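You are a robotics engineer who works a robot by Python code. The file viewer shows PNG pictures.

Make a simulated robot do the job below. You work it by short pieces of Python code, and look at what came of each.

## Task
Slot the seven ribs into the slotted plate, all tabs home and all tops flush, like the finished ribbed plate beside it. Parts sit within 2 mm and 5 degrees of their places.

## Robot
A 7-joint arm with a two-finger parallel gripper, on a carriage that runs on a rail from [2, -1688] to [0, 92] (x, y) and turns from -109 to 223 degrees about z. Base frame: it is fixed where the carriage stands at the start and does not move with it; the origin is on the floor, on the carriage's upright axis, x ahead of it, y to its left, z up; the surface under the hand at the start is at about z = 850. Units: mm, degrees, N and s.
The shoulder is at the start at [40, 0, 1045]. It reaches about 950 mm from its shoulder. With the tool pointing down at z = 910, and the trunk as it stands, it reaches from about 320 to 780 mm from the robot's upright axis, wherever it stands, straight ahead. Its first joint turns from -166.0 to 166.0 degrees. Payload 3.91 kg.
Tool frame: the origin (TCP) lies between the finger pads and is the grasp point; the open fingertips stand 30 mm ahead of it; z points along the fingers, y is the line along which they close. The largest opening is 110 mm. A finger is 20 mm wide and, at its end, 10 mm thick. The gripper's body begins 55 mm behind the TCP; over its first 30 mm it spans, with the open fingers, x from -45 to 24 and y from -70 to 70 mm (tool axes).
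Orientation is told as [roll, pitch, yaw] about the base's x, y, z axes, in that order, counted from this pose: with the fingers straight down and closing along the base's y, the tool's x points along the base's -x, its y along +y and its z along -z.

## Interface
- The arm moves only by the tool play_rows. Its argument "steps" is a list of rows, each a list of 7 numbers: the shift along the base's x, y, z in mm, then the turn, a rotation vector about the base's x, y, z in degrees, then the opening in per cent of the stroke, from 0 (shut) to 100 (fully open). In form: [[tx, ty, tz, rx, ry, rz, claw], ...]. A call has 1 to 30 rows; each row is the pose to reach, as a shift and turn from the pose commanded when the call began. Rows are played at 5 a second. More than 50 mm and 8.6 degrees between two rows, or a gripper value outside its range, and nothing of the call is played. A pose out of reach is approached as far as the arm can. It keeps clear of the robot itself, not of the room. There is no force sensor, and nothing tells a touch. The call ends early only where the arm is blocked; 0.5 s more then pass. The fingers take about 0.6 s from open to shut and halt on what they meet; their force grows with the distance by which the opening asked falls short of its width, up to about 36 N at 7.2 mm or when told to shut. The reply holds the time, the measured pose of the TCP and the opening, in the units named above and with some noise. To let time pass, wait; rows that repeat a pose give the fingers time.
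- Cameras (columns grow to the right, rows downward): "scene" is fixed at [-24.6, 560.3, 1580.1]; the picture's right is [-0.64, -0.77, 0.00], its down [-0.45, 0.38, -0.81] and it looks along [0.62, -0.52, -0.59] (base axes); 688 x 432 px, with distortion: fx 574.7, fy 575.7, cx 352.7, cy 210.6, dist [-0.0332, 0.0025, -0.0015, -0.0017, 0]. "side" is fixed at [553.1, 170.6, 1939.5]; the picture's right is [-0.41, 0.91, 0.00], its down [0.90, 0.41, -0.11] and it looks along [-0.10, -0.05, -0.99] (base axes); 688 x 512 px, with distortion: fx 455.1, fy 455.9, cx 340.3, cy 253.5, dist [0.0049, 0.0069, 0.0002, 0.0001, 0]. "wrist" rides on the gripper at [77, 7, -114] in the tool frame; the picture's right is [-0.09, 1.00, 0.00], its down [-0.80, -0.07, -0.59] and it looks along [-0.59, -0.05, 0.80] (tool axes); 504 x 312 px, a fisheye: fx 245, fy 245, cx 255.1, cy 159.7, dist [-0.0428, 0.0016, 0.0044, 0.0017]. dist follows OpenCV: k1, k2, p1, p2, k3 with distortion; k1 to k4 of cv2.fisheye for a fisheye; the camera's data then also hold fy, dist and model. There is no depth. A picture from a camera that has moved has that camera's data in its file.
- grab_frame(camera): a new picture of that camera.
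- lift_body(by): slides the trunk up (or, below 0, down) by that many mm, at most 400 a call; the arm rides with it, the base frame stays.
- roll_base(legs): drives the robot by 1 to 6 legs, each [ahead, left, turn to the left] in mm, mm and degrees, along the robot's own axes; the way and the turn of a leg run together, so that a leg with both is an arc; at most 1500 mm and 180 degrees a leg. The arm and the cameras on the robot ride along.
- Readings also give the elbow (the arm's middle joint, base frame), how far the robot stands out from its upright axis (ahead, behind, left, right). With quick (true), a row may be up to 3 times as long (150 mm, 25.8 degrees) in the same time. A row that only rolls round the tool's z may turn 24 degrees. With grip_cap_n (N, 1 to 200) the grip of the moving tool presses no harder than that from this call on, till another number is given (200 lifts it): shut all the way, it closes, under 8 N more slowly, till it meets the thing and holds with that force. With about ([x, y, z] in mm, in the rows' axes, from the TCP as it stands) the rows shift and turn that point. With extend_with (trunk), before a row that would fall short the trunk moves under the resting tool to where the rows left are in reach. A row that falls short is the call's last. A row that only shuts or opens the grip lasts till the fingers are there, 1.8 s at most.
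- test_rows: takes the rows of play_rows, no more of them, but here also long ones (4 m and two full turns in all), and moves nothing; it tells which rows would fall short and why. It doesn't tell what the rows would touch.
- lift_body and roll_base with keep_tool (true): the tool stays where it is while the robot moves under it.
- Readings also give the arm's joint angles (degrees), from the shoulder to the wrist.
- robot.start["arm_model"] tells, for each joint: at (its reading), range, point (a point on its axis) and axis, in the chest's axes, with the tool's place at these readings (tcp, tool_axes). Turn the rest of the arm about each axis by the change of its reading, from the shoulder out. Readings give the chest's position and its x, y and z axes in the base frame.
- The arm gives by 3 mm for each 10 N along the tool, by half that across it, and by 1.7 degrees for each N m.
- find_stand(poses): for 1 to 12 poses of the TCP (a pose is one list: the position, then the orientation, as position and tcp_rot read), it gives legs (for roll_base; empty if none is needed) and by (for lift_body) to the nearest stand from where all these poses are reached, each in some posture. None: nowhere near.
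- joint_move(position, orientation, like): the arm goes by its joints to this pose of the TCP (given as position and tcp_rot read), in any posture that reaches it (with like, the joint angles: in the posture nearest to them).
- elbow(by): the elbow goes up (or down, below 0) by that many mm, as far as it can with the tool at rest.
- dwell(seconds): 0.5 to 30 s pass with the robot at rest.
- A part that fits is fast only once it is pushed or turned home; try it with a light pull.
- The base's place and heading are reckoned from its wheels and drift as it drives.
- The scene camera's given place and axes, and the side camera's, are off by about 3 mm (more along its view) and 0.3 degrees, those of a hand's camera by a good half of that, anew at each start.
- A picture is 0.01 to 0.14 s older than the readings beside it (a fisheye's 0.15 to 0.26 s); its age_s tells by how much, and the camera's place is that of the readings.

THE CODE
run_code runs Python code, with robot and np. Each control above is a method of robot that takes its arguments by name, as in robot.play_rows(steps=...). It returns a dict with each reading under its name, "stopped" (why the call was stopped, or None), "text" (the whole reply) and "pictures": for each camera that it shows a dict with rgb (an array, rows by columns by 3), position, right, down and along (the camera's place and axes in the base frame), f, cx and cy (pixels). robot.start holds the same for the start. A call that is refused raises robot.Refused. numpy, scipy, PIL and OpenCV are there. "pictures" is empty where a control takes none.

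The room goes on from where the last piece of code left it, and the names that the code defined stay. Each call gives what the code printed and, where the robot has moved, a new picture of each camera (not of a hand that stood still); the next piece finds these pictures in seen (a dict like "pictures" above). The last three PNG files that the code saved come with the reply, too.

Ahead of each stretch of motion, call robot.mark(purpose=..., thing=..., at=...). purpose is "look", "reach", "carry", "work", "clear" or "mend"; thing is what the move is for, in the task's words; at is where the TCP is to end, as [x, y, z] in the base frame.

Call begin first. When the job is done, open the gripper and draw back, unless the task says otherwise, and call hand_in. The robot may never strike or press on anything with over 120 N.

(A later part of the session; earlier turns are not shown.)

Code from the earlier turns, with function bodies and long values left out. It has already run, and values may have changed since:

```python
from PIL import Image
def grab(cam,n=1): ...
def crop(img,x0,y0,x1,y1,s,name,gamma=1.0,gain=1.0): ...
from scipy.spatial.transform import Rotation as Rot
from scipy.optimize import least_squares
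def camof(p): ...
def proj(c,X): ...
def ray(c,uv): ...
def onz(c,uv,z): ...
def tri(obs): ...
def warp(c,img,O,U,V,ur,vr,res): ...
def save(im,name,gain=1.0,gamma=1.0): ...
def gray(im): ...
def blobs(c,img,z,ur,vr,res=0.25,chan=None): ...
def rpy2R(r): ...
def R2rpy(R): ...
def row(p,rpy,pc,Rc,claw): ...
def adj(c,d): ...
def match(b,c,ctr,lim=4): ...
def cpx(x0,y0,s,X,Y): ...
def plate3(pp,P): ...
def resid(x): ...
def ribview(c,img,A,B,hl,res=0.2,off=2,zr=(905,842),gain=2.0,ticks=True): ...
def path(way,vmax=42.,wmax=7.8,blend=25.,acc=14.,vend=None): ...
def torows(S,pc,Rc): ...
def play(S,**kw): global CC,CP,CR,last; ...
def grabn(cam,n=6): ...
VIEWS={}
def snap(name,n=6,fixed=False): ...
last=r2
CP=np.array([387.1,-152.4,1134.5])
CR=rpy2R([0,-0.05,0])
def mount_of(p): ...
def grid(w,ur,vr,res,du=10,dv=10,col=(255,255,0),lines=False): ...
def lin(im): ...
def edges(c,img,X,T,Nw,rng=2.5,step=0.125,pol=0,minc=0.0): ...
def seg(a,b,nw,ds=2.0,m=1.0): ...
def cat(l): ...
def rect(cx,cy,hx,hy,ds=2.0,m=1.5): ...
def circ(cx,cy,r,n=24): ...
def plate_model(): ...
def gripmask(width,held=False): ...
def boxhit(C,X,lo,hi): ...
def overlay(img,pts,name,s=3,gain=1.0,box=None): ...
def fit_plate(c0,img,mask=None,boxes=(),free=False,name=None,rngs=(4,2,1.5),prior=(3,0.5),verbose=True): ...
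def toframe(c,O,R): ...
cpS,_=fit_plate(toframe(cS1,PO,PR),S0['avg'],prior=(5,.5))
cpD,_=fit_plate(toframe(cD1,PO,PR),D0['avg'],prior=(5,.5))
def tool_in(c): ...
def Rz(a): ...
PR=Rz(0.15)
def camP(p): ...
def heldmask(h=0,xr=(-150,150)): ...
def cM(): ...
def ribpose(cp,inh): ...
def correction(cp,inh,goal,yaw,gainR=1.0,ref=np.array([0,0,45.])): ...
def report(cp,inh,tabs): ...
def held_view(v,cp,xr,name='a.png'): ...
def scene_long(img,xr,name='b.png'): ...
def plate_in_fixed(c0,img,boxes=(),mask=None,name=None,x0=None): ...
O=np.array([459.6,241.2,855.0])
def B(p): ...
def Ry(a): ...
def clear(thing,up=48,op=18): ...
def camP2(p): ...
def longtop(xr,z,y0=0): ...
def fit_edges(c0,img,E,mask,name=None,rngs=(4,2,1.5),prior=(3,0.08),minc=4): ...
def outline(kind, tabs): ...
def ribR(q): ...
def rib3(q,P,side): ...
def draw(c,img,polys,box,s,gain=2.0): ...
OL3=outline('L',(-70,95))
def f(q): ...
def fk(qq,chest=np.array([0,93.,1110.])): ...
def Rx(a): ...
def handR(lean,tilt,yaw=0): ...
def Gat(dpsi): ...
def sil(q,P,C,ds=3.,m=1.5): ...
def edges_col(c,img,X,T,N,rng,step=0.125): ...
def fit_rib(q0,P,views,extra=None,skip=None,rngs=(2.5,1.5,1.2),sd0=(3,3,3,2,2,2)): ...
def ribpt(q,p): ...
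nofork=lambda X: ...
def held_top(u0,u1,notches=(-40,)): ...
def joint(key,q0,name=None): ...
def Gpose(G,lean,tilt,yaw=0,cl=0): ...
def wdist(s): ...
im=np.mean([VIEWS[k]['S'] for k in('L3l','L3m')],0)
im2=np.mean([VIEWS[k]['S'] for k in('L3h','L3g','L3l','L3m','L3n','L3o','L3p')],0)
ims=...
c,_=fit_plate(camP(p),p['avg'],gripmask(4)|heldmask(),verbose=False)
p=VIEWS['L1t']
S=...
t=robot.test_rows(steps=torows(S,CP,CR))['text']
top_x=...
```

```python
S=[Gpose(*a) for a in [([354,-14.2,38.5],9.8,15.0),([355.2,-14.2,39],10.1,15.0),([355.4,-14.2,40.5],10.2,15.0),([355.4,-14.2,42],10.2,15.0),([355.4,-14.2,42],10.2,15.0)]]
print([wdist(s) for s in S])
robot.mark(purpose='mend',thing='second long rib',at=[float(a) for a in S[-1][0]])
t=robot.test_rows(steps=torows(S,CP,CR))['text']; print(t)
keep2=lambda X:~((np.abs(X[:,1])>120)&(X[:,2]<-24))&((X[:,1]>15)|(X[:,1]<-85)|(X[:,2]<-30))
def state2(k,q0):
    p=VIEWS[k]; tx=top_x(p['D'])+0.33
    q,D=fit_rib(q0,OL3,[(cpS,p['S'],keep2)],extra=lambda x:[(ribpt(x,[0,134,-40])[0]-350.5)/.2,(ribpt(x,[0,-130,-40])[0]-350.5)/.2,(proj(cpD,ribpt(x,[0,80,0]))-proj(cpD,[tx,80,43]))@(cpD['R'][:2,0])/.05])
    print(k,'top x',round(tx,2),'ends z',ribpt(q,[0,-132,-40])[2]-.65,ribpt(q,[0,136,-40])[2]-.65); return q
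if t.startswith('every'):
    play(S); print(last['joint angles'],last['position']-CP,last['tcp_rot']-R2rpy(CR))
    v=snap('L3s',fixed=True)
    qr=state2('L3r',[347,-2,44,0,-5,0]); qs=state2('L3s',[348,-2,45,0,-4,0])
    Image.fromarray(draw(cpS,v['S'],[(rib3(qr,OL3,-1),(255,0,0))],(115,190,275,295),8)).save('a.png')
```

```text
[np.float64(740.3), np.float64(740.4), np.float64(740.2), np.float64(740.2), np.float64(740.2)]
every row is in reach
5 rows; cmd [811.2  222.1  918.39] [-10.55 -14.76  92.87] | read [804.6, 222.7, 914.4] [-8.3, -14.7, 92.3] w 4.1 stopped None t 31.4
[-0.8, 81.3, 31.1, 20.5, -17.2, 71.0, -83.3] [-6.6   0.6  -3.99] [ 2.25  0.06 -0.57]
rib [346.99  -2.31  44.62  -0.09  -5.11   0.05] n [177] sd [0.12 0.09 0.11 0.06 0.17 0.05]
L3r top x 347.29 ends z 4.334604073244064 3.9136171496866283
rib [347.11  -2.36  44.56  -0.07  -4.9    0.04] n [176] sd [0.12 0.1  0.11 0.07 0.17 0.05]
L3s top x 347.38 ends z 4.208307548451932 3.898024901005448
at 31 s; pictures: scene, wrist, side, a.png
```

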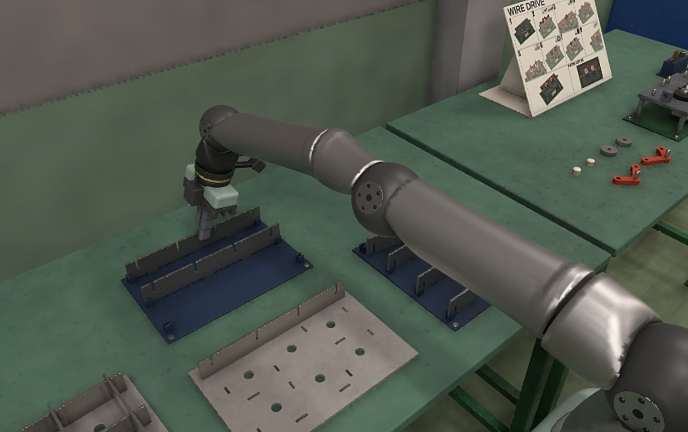

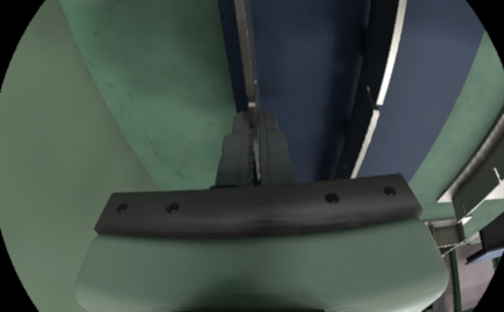

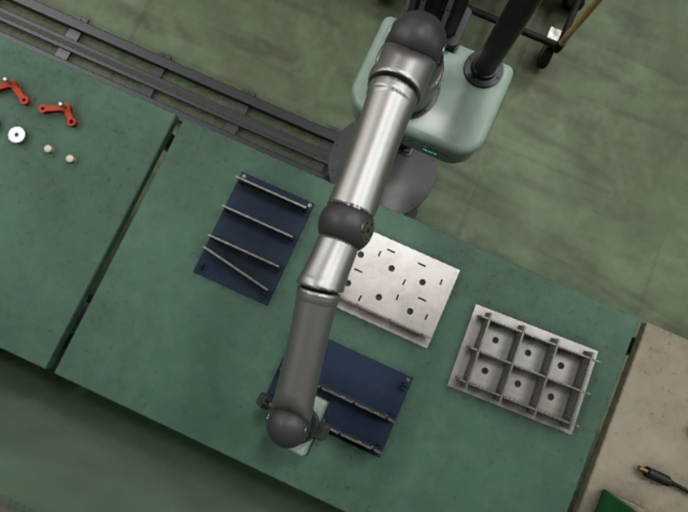

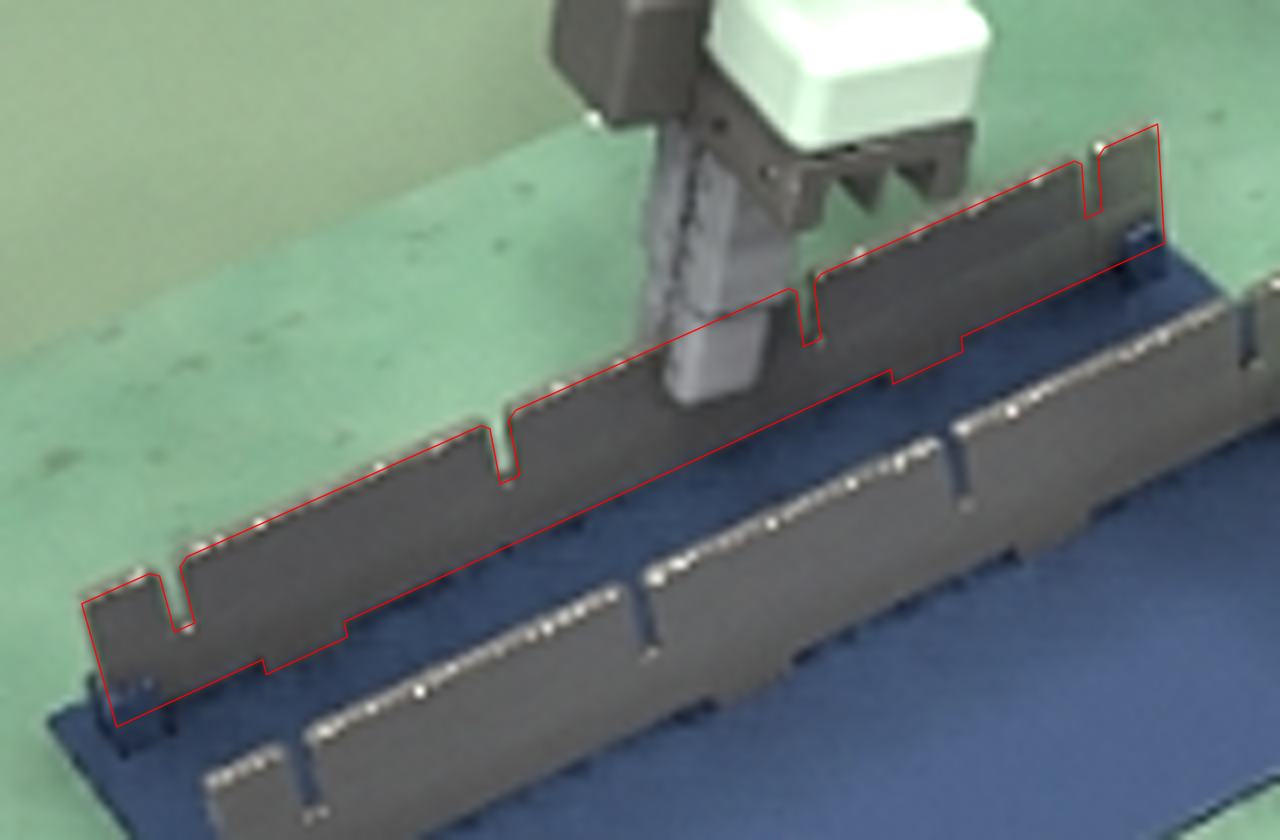

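```python
S=[Gpose(*a) for a in [([355.6,-14.2,43.5],10.2,15.0),([355.7,-14.2,45.3],10.2,15.0),([355.7,-14.2,47],10.2,15.0),([355.7,-14.2,47],10.2,15.0)]]
print([wdist(s) for s in S])
robot.mark(purpose='mend',thing='second long rib',at=[float(a) for a in S[-1][0]])
play(S); print(last['joint angles'],last['position']-CP,last['tcp_rot']-R2rpy(CR))
v=snap('L3t',fixed=True)
qs=state2('L3t',[348,-2,47,0,-4,0])
Image.fromarray(draw(cpS,v['S'],[(rib3(qr,OL3,-1),(255,0,0))],(115,190,275,295),8)).save('a.png')
```

```text
[np.float64(740.4), np.float64(740.5), np.float64(740.5), np.float64(740.5)]
4 rows; cmd [811.5  222.1  923.39] [-10.55 -14.76  92.87] | read [803.9, 223.4, 916.9] [-8.1, -14.4, 92.5] w 4.1 stopped None t 32.3
[-0.9, 81.2, 30.9, 20.3, -17.4, 71.3, -83.2] [-7.6   1.3  -6.49] [ 2.45  0.36 -0.37]
rib [347.08  -2.12  45.5   -0.48  -4.93   0.06] n [176] sd [0.12 0.1  0.11 0.06 0.16 0.05]
L3t top x 347.48 ends z 6.100328606909711 3.8700107136685333
at 32 s; pictures: scene, wrist, side, a.png
```

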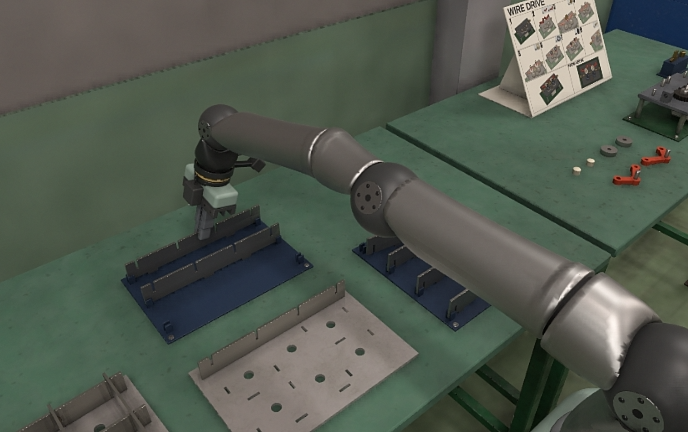

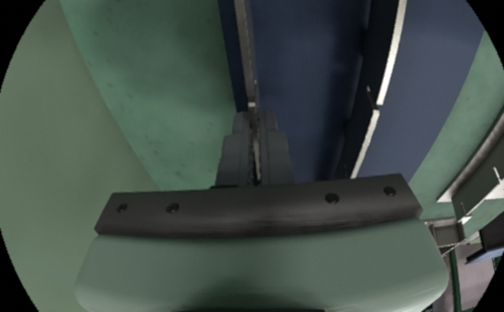

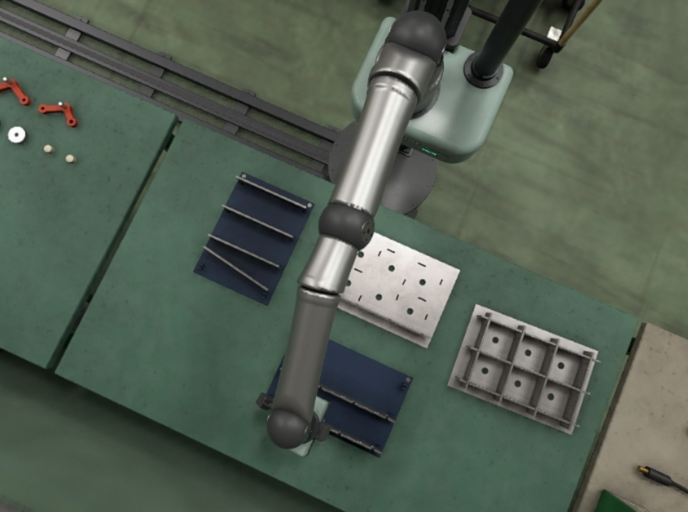

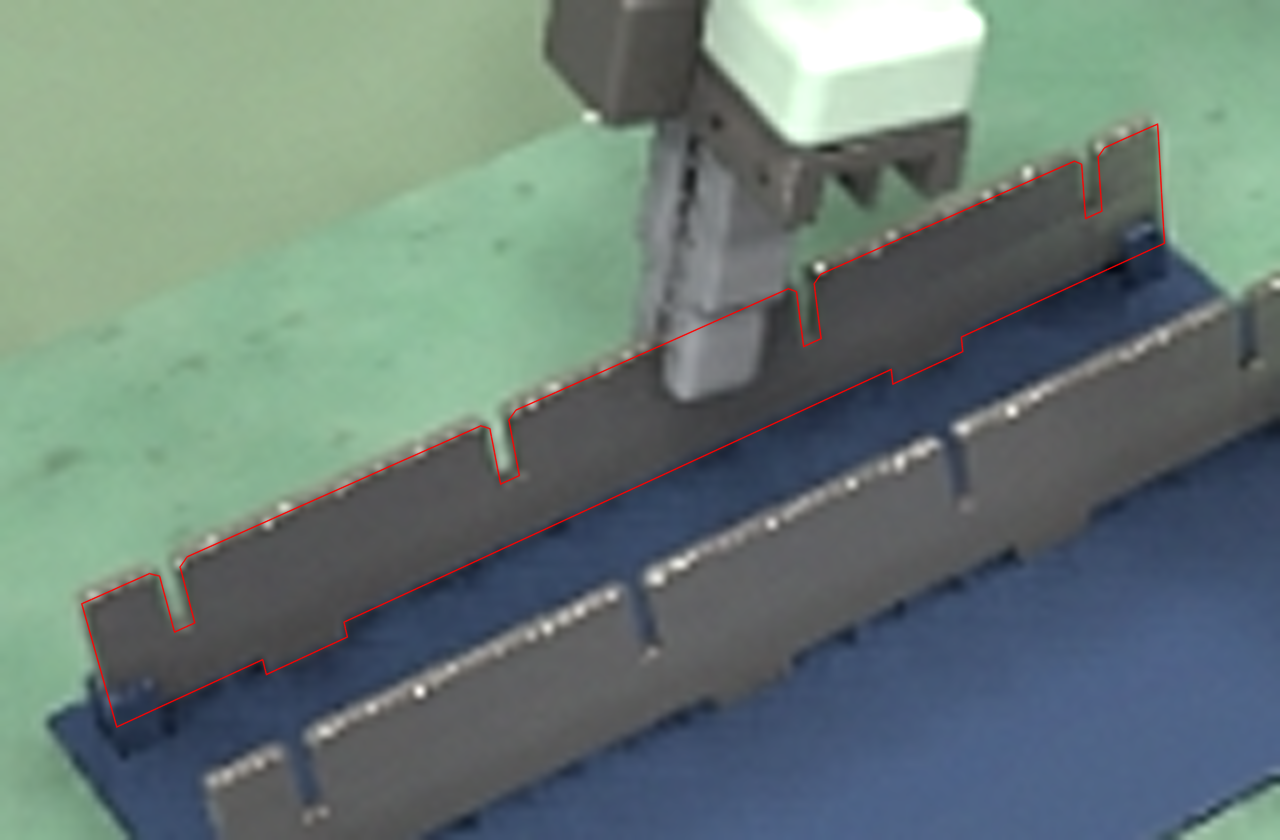

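```python
S=[Gpose(*a) for a in [([354.5,-14.2,43],9.9,15.0),([353.3,-14.2,40],9.5,15.0),([352.7,-14.2,38.8],9.3,15.0)]]
robot.mark(purpose='mend',thing='second long rib',at=[float(a) for a in S[-1][0]])
print([wdist(s) for s in S])
play(S[:2]); play([S[2]]*3,grip_cap_n=12); print(last['joint angles'],last['position']-CP,last['tcp_rot']-R2rpy(CR))
v=snap('L3u',fixed=True)
qs=state2('L3u',[348,-2,44,0,-3,0])
Image.fromarray(draw(cpS,v['S'],[(rib3(qr,OL3,-1),(255,0,0))],(115,190,275,295),8)).save('a.png'); crop(v['avg'],100,0,400,200,4,'b.png',0.8,1.3);
```

```text
[np.float64(740.4), np.float64(740.7), np.float64(740.9)]
2 rows; cmd [809.36 222.09 916.44] [ -9.83 -14.79  92.68] | read [805.1, 223.5, 915.3] [-8.6, -14.7, 92.4] w 4.1 stopped None t 33.1
3 rows; cmd [808.84 222.09 915.25] [ -9.62 -14.8   92.63] | read [807.1, 224.8, 914.8] [-9.1, -14.8, 92.4] w 6.0 stopped None t 33.8
[-0.5, 80.9, 31.0, 21.6, -17.2, 69.5, -83.2] [-1.74  2.71 -0.45] [ 0.52 -0.   -0.23]
rib [350.37  -2.08  43.72  -0.03  -0.21   0.01] n [174] sd [0.12 0.09 0.11 0.07 0.18 0.05]
L3u top x 350.51 ends z 3.136563753559271 3.009865643074788
at 34 s; pictures: scene, wrist, side, a.png, b.png
```

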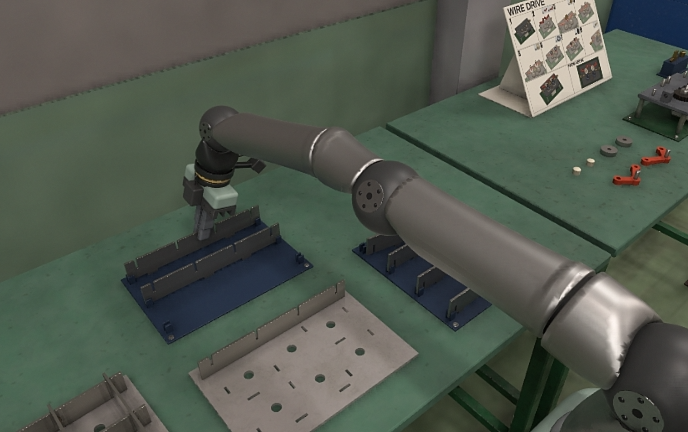

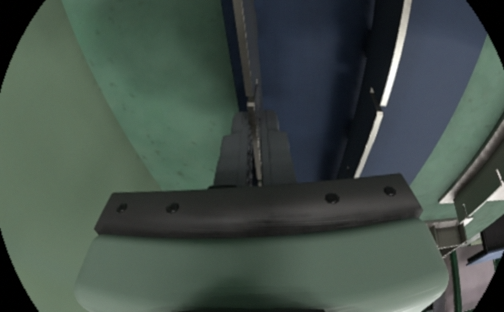

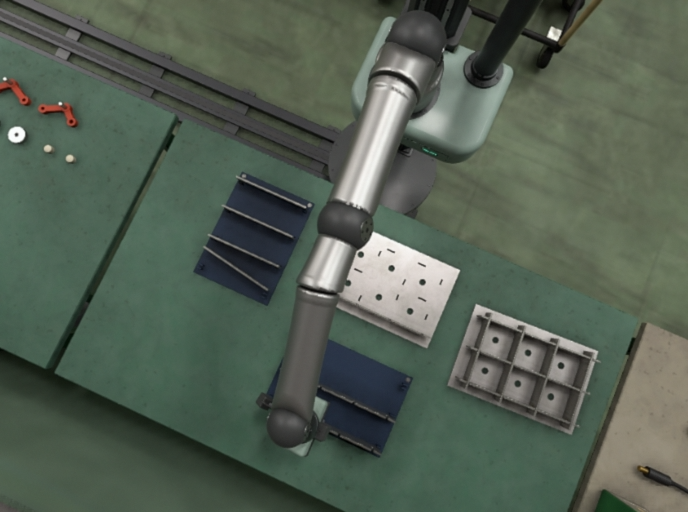

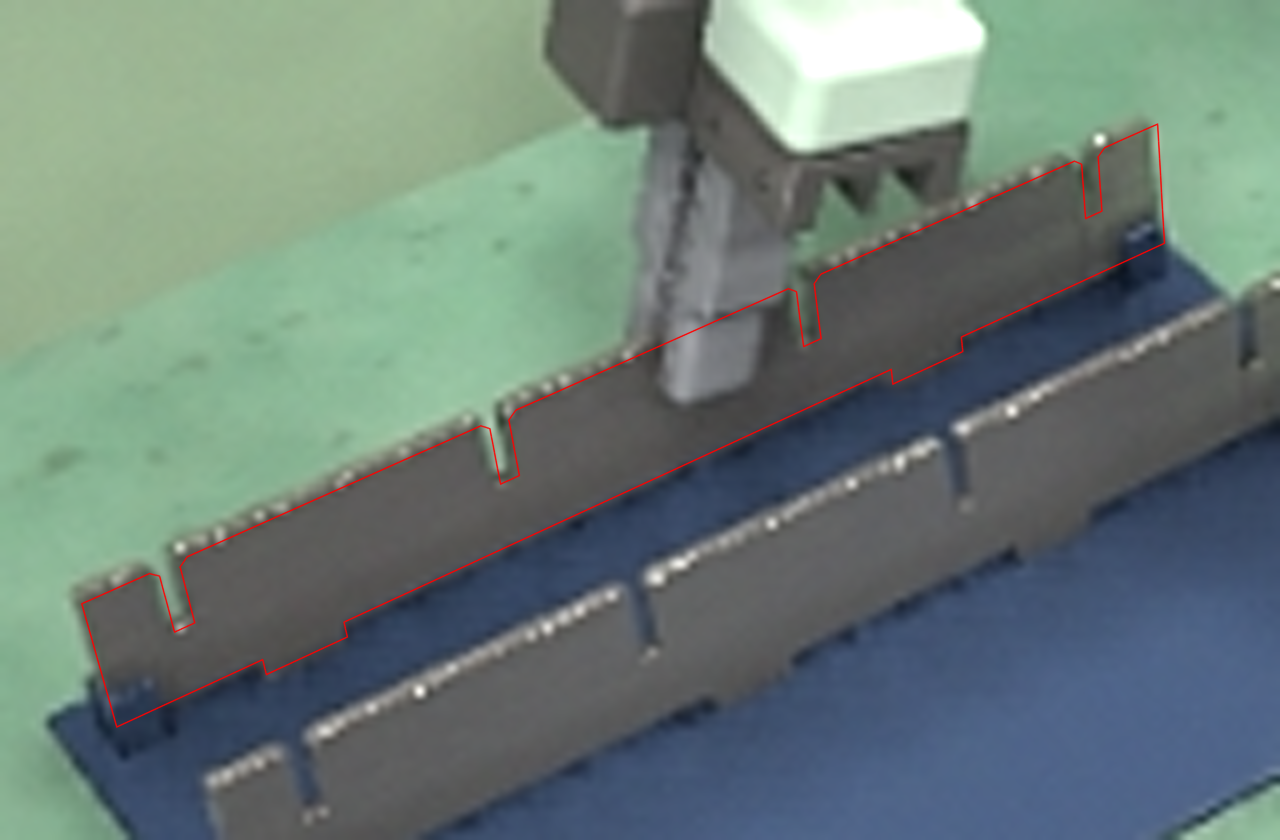

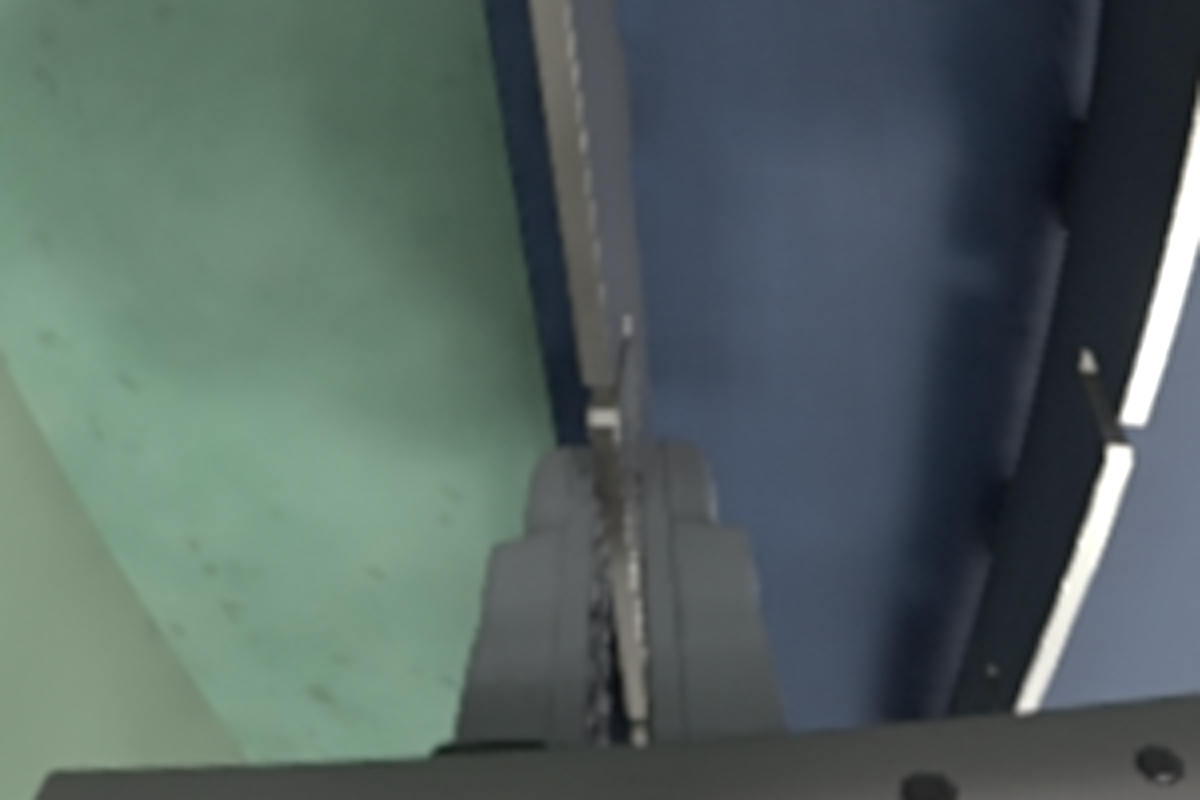

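```python
S=[Gpose(*a) for a in [([352.4,-14.2,40.5],9.2,15.0),([352.2,-14.2,42.7],9.15,15.0),([352.1,-14.2,45],9.1,15.0),([352,-14.2,47],9.1,15.0),([352,-14.2,47],9.1,15.0)]]
print([wdist(s) for s in S])
robot.mark(purpose='mend',thing='second long rib',at=[float(a) for a in S[-1][0]])
play(S); print(last['joint angles'],last['position']-CP,last['tcp_rot']-R2rpy(CR))
v=snap('L3v',fixed=True)
qs=state2('L3v',[349,-2,49,0,-2,0])
Image.fromarray(draw(cpS,v['S'],[(rib3(qs,OL3,-1),(255,0,0))],(115,190,275,295),8)).save('a.png'); crop(v['avg'],100,0,400,200,4,'b.png',0.8,1.3);
```

```text
[np.float64(741.0), np.float64(741.0), np.float64(741.1), np.float64(741.0), np.float64(741.0)]
5 rows; cmd [808.21 222.09 923.46] [ -9.42 -14.81  92.58] | read [804.9, 223.0, 921.3] [-9.0, -14.8, 92.5] w 5.5 stopped None t 34.9
[-0.1, 79.7, 31.0, 23.4, -17.1, 69.2, -83.0] [-3.31  0.91 -2.16] [ 0.42  0.01 -0.08]
rib [349.21  -1.9   48.54  -1.05  -1.9    0.06] n [169] sd [0.12 0.09 0.11 0.06 0.17 0.05]
L3v top x 350.18 ends z 10.340454516027796 5.414591085176701
at 35 s; pictures: scene, wrist, side, a.png, b.png
```

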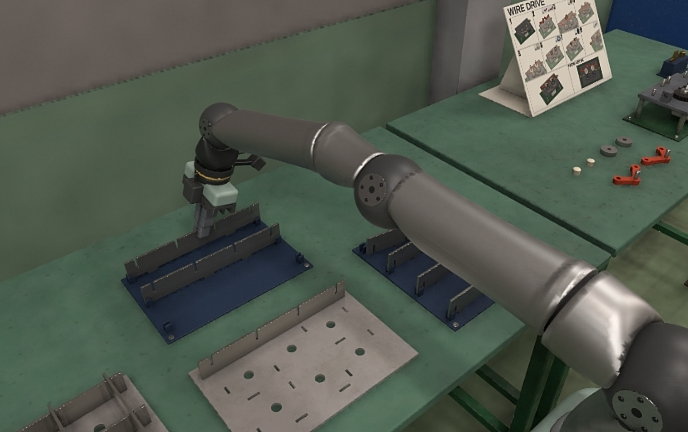

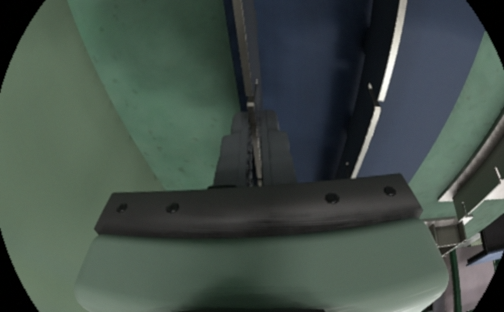

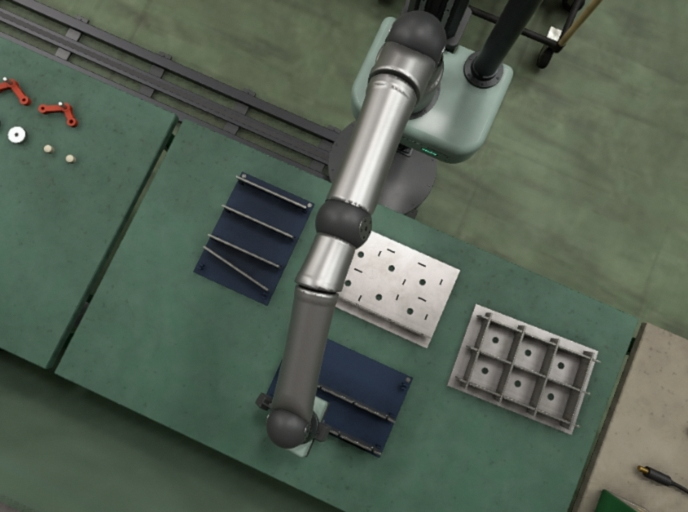

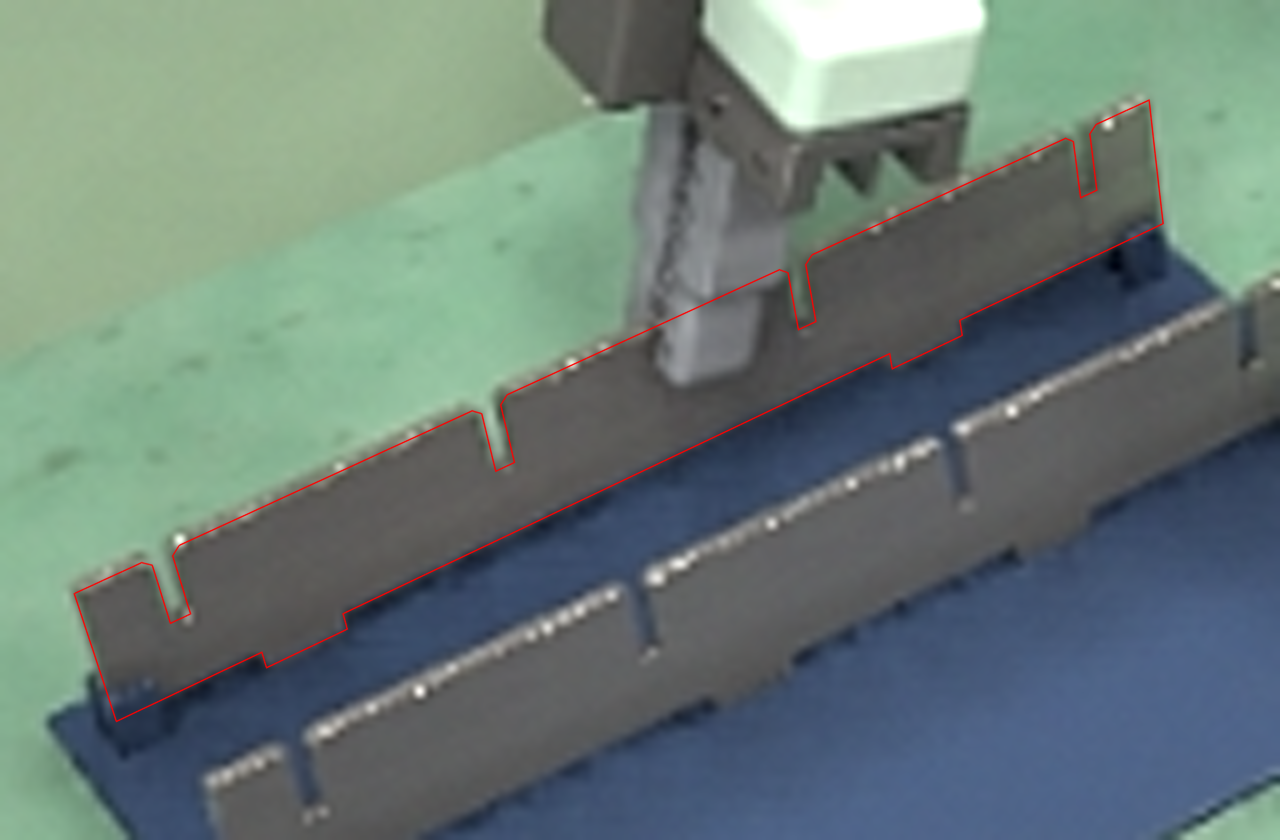

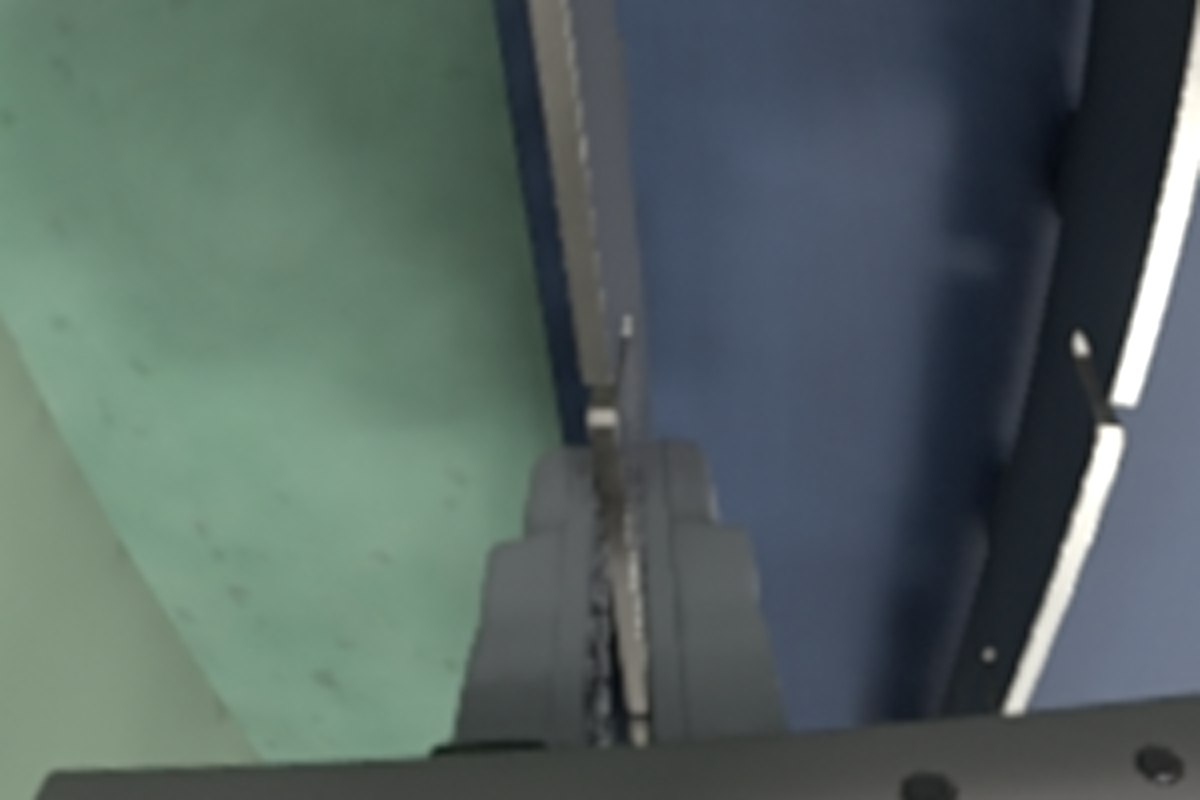

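```python
S=[Gpose(*a) for a in [([351.8,-16.5,47.5],9.05,15.0,0.2),([351.6,-20,48.2],9.0,15.0,0.4),([351.3,-23.5,49.2],8.9,15.0,0.4),([350.5,-26.5,51],8.8,15.0,0.3),([349,-28,54],8.6,15.0,0.1),([347,-28.5,58.5],8.5,15.0),([346,-28.5,62],8.5,15.0),([346,-28.5,62],8.5,15.0)]]
print([wdist(s) for s in S])
robot.mark(purpose='mend',thing='second long rib',at=[float(a) for a in S[-1][0]])
play(S); print(last['joint angles'],last['position']-CP,last['tcp_rot']-R2rpy(CR))
v=snap('L3w',fixed=True)
crop(v['S'],115,185,285,295,8,'a.png',1,2); crop(v['avg'],100,0,400,200,4,'b.png',0.8,1.3);
```

```text
[np.float64(741.0), np.float64(740.8), np.float64(740.6), np.float64(739.9), np.float64(738.9), np.float64(737.2), np.float64(736.3), np.float64(736.3)]
8 rows; cmd [802.48 207.77 938.49] [ -8.8  -14.83  92.42] | read [803.5, 207.9, 938.9] [-8.7, -14.5, 92.3] w 3.8 stopped None t 36.9
[2.0, 76.6, 31.0, 27.5, -17.0, 68.8, -83.0] [1.02 0.13 0.41] [ 0.1   0.33 -0.12]
at 37 s; pictures: scene, wrist, side, a.png, b.png
```

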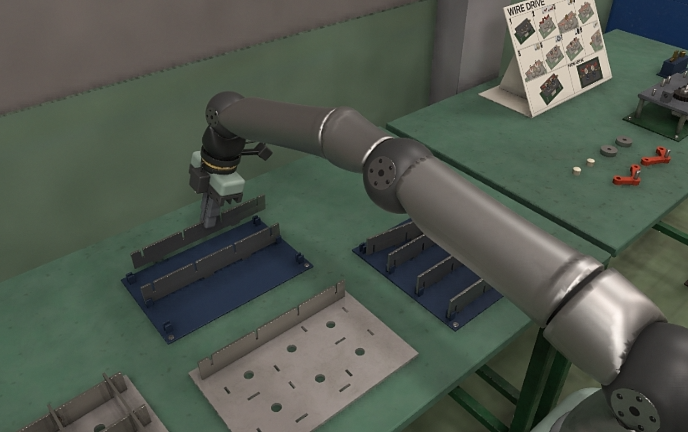

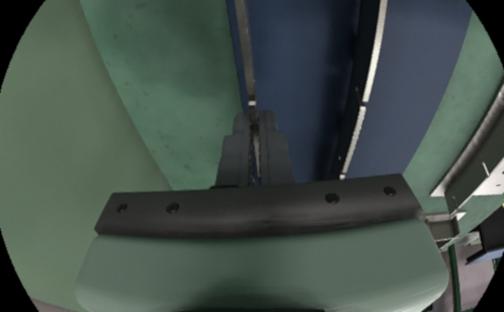

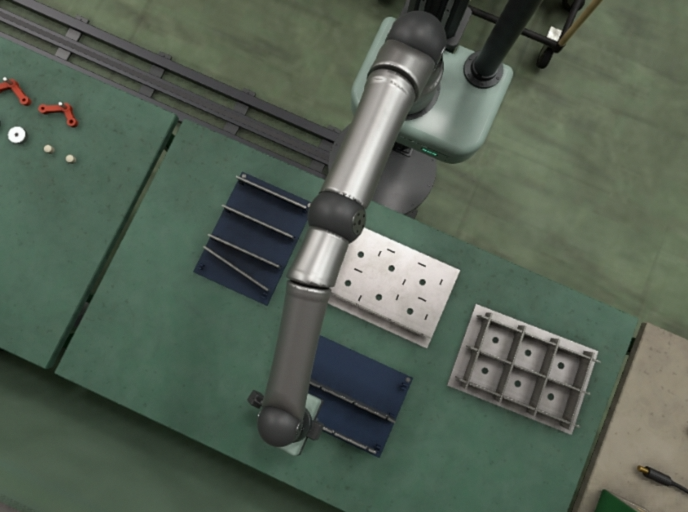

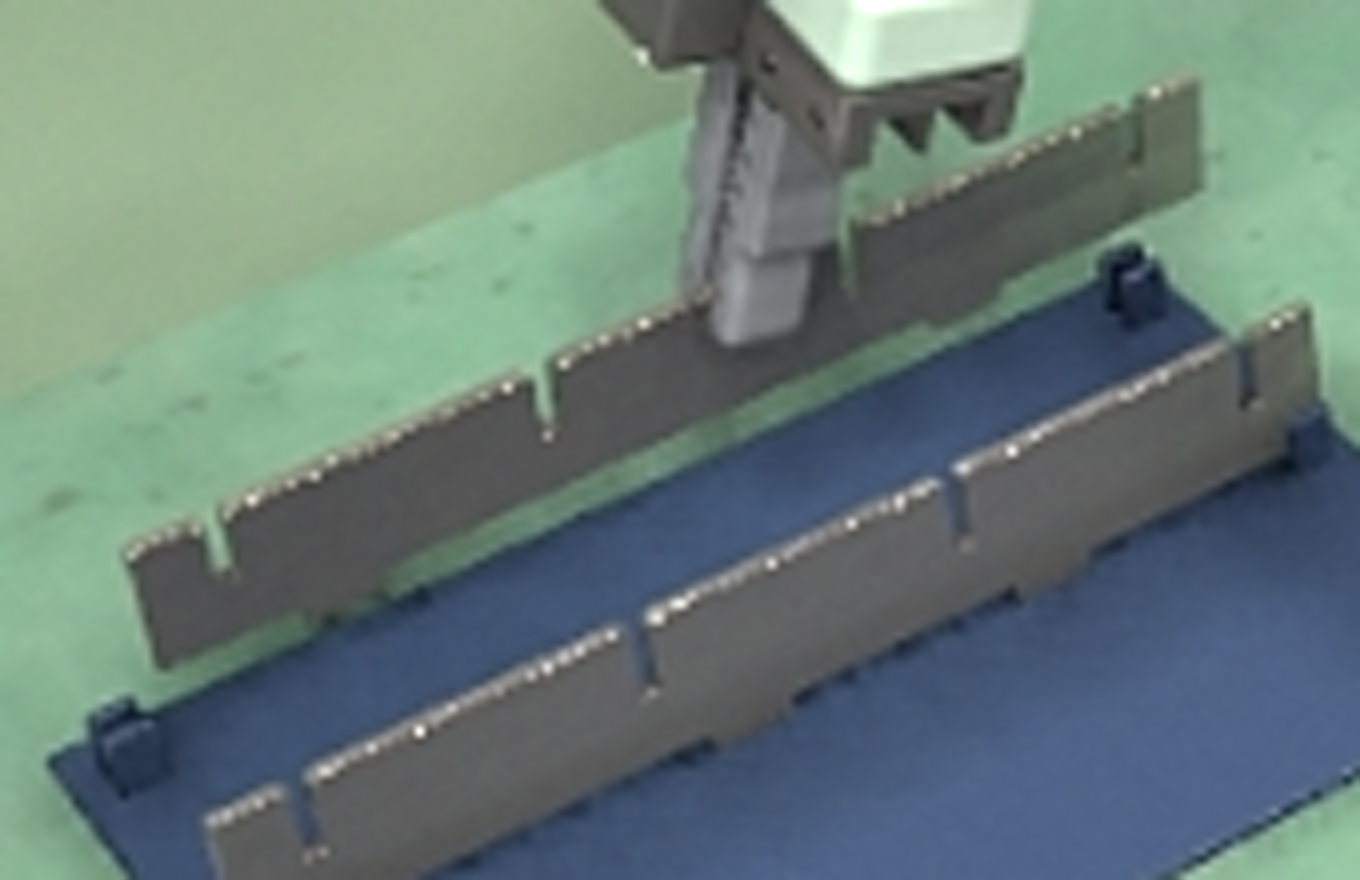

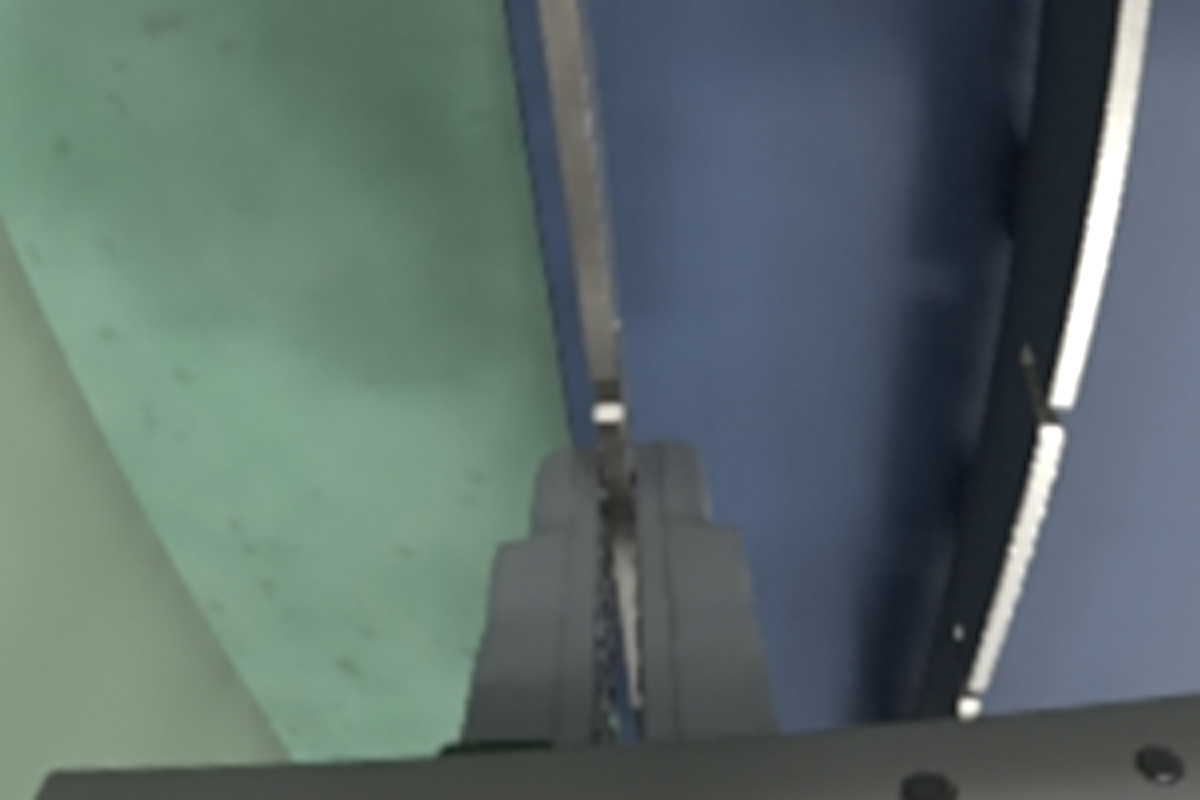

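```python
RT=np.array([[0,-1,0],[-1,0,0],[0,0,-1.]])   # rib axes (n,u,w) in tool axes for an upright hold; u points away from the camera
def rib_from_hold(tp,tR,h):
    """h=(x,y,z of rib top centre in tool, slant about closing axis)"""
    R=tR@Rot.from_euler('y',h[3],degrees=True).as_matrix()@RT
    return np.r_[tp+tR@h[:3],Rot.from_matrix(R).as_euler('xyz',degrees=True)]
def fit_hold(p,cp,h0,P,keep,notch=-40,sbias=(0,-.19,.65),fixy=-0.25,sd=(3,3,3),show=None):
    tp,tR=tool_in(cp); g=gray(p['avg']); h=np.array(h0,float); cm=cM()
    EE=cat([seg([-1.2,notch+2.4,-2],[1.2,notch+2.4,-2],[0,1,0],0.3,0),seg([-1.2,notch+4.4,0],[1.2,notch+4.4,0],[0,-1,0],0.3,0)])
    for rg in(2.0,1.5,1.2):
        qt=rib_from_hold(np.zeros(3),np.eye(3),h);Rt=ribR(qt); q=rib_from_hold(tp,tR,h);R=ribR(q)
        uh,nh,_,oh=edges(cm,g,EE[0]@Rt.T+qt[:3],EE[1]@Rt.T,EE[2]@Rt.T,rg,pol=1,minc=4)
        X,T,N=sil(q,P,cpS['C']); us,ns,_,os_=edges_col(cpS,p['S'],X@R.T+q[:3]+sbias,T@R.T,N@R.T,rg); os_&=keep(X)
        def f(x):
            hh=np.array([x[0],fixy,x[1],x[2]]); qt=rib_from_hold(np.zeros(3),np.eye(3),hh); q=rib_from_hold(tp,tR,hh)
            r=np.r_[((proj(cm,EE[0][oh]@ribR(qt).T+qt[:3])-uh[oh])*nh[oh]).sum(1)/.2,((proj(cpS,X[os_]@ribR(q).T+q[:3]+sbias)-us[os_])*ns[os_]).sum(1)/.3]
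            return np.r_[np.sign(r)*np.sqrt(np.log1p(r*r)),(x-np.array(h0)[[0,2,3]])/sd]
        s=least_squares(f,h[[0,2,3]]+1e-3); h=np.array([s.x[0],fixy,s.x[1],s.x[2]])
    q=rib_from_hold(tp,tR,h); print('hold',h,'rib',q,'n',oh.sum(),os_.sum(),'sd',np.sqrt(np.diag(np.linalg.inv(s.jac.T@s.jac))))
    if show:
        qt=rib_from_hold(np.zeros(3),np.eye(3),h)
        overlay(p['avg'],[(uh[oh],(255,0,0)),(proj(cm,EE[0]@ribR(qt).T+qt[:3]),(0,255,0))],'b.png',s=14,gain=1.3,box=(225,70,285,125))
        uv=proj(cpS,rib3(q,P,-1)); box=tuple(int(a) for a in np.r_[uv.min(0)-10,uv.max(0)+10])
        Image.fromarray(draw(cpS,p['S'],[(rib3(q,P,-1)+sbias,(255,0,0))],box,8,gain=1.7)).save('a.png')
    return h,q
cp=fit_edges(adj(camP2(v),np.array([1.0,0,0,0,0,0])),v['avg'],longtop(275,43),gripmask(4),prior=(1,0.02))
tp,tR=tool_in(cp); print(tp,(CP-O)@PR,R2rpy(tR))
keepL=lambda X:((X[:,1]>15)|(X[:,1]<-85)|(X[:,2]<-30))
h3,q=fit_hold(v,cp,[-13.2,-0.25,20.5,15.5],OL3,keepL,show=True)
```

```text
fit n 102 rms 0.15 [ 0.77  0.3   0.48  0.01 -0.    0.1   0.14] sd [0.32 0.63 0.82 0.02 0.02 0.04 0.04]
[343.46 -35.72  82.86] [342.79 -34.32  83.49] [ -8.78 -14.75  92.21]
hold [-13.17  -0.25  24.02  15.83] rib [346.64 -16.81  63.29  -0.91  -8.49  -0.04] n 18 192 sd [0.05 0.08 0.05]
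at 37 s; pictures: b.png, a.png
```

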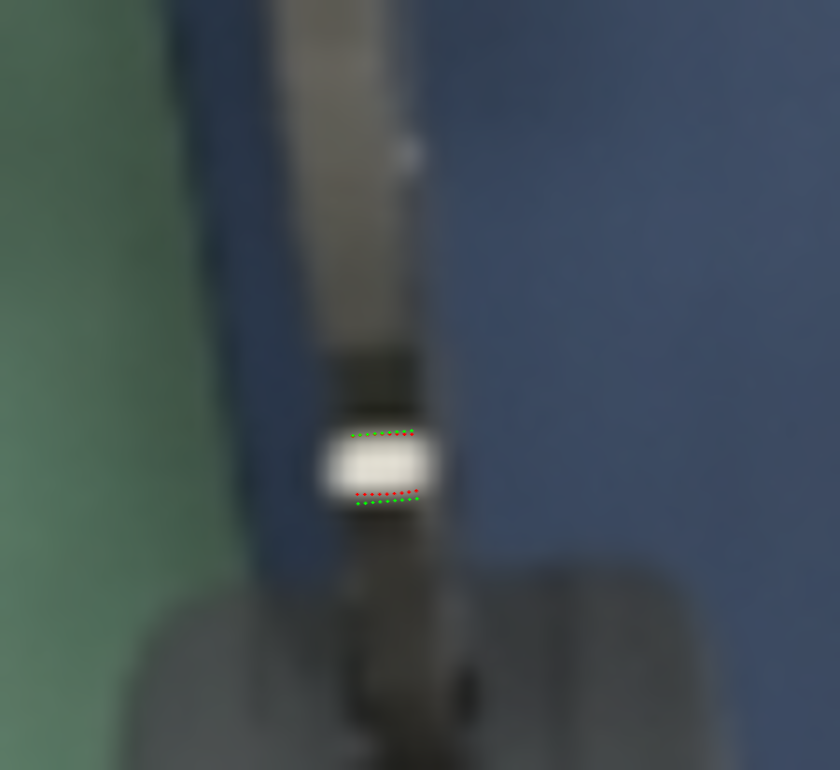

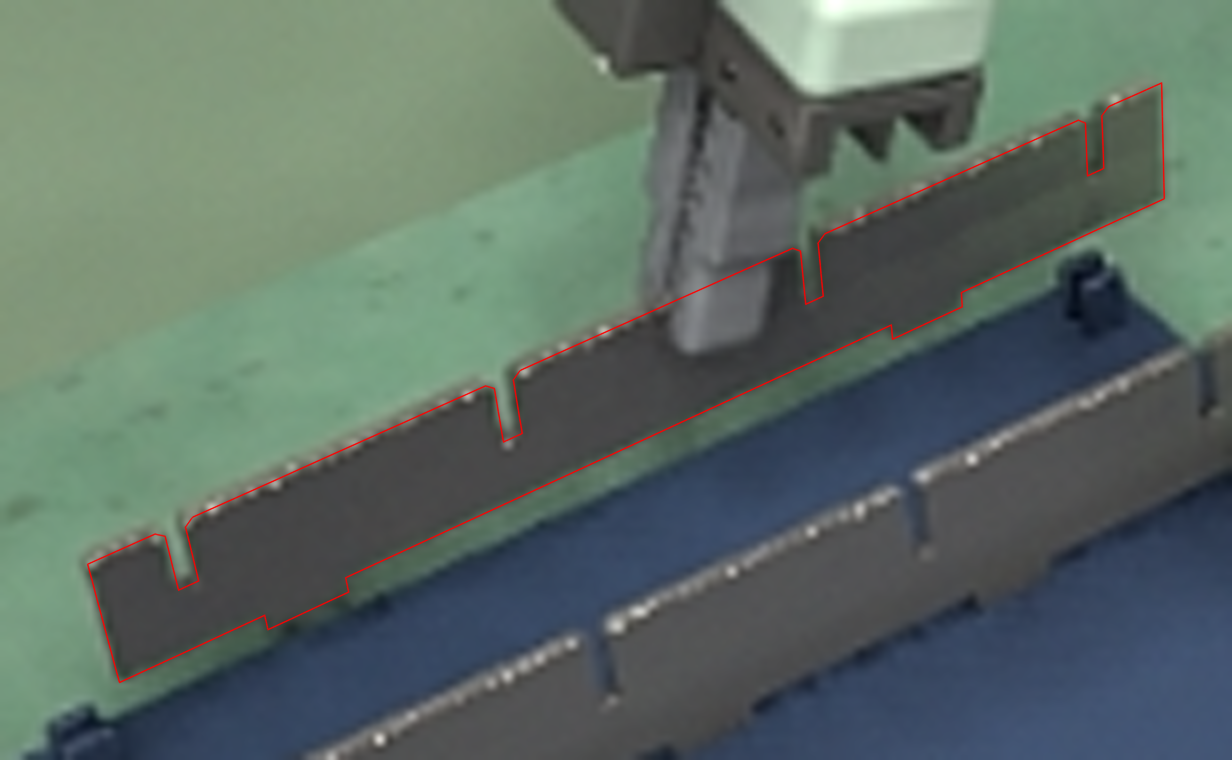

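```python
def pose_for(h,goal,yaw=90):
    """commanded TCP pose that puts the held rib's top centre at goal (plate frame), level"""
    R=rpy2R([0,0,yaw])@Rot.from_euler('y',-h[3],degrees=True).as_matrix()
    return B(np.array(goal)-R@np.array(h[:3])),PR@R
pt,Rt=pose_for(h3,[0,0,50]); print(pt,R2rpy(Rt))
robot.mark(purpose='carry',thing='second long rib',at=[float(a) for a in pt-[0,0,10]])
p1=CP+[-14,4,48]
S=path([(CP,CR,0),(p1,CR,0),(pt+[0,0,60],Rt,0),(pt,Rt,0)],blend=24,acc=8,vend=5,vmax=36); S+=[S[-1]]
for s in S:
    qq=rib_from_hold((s[0]-O)@PR,PR.T@s[1],h3); print(ribpt(qq,[0,-70,-45]),ribpt(qq,[0,95,-45]),wdist(s))
t=robot.test_rows(steps=torows(S,CP,CR))['text']; print(t)
```

```text
[459.4  221.98 924.52] [ -0.   -15.83  90.15]
[350.92 -85.58  25.74] [351.27  79.4   23.39] 735.0
[347.17 -84.5   38.6 ] [347.53  80.48  36.24] 732.0
[339.48 -82.89  56.76] [339.83  82.1   54.42] 726.1
[318.32 -81.3   67.89] [318.64  83.69  65.68] 708.3
[282.02 -79.99  67.78] [282.29  85.    65.81] 676.5
[245.48 -78.7   67.36] [245.7   86.29  65.65] 644.6
[208.93 -77.4   66.96] [209.11  87.59  65.5 ] 612.7
[172.38 -76.11  66.58] [172.52  88.89  65.37] 580.9
[135.83 -74.81  66.21] [135.92  90.19  65.26] 549.1
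[ 99.27 -73.52  65.86] [99.34 91.48 65.17] 517.5
[ 62.71 -72.22  65.53] [62.75 92.78 65.09] 485.8
[ 29.71 -71.05  65.25] [29.72 93.95 65.04] 457.4
[  7.39 -70.26  59.6 ] [ 7.4  94.74 59.55] 437.3
[  0.23 -70.01  44.29] [ 0.23 94.99 44.29] 429.1
[  0.   -70.    27.22] [ 0.   95.   27.22] 427.2
[  0.   -70.    14.88] [ 0.   95.   14.88] 426.4
[  0.   -70.     7.47] [ 0.   95.    7.47] 426.1
[  0. -70.   5.] [ 0. 95.  5.] 426.0
[  0. -70.   5.] [ 0. 95.  5.] 426.0
every row is in reach
at 37 s; pictures: scene, wrist, side
```

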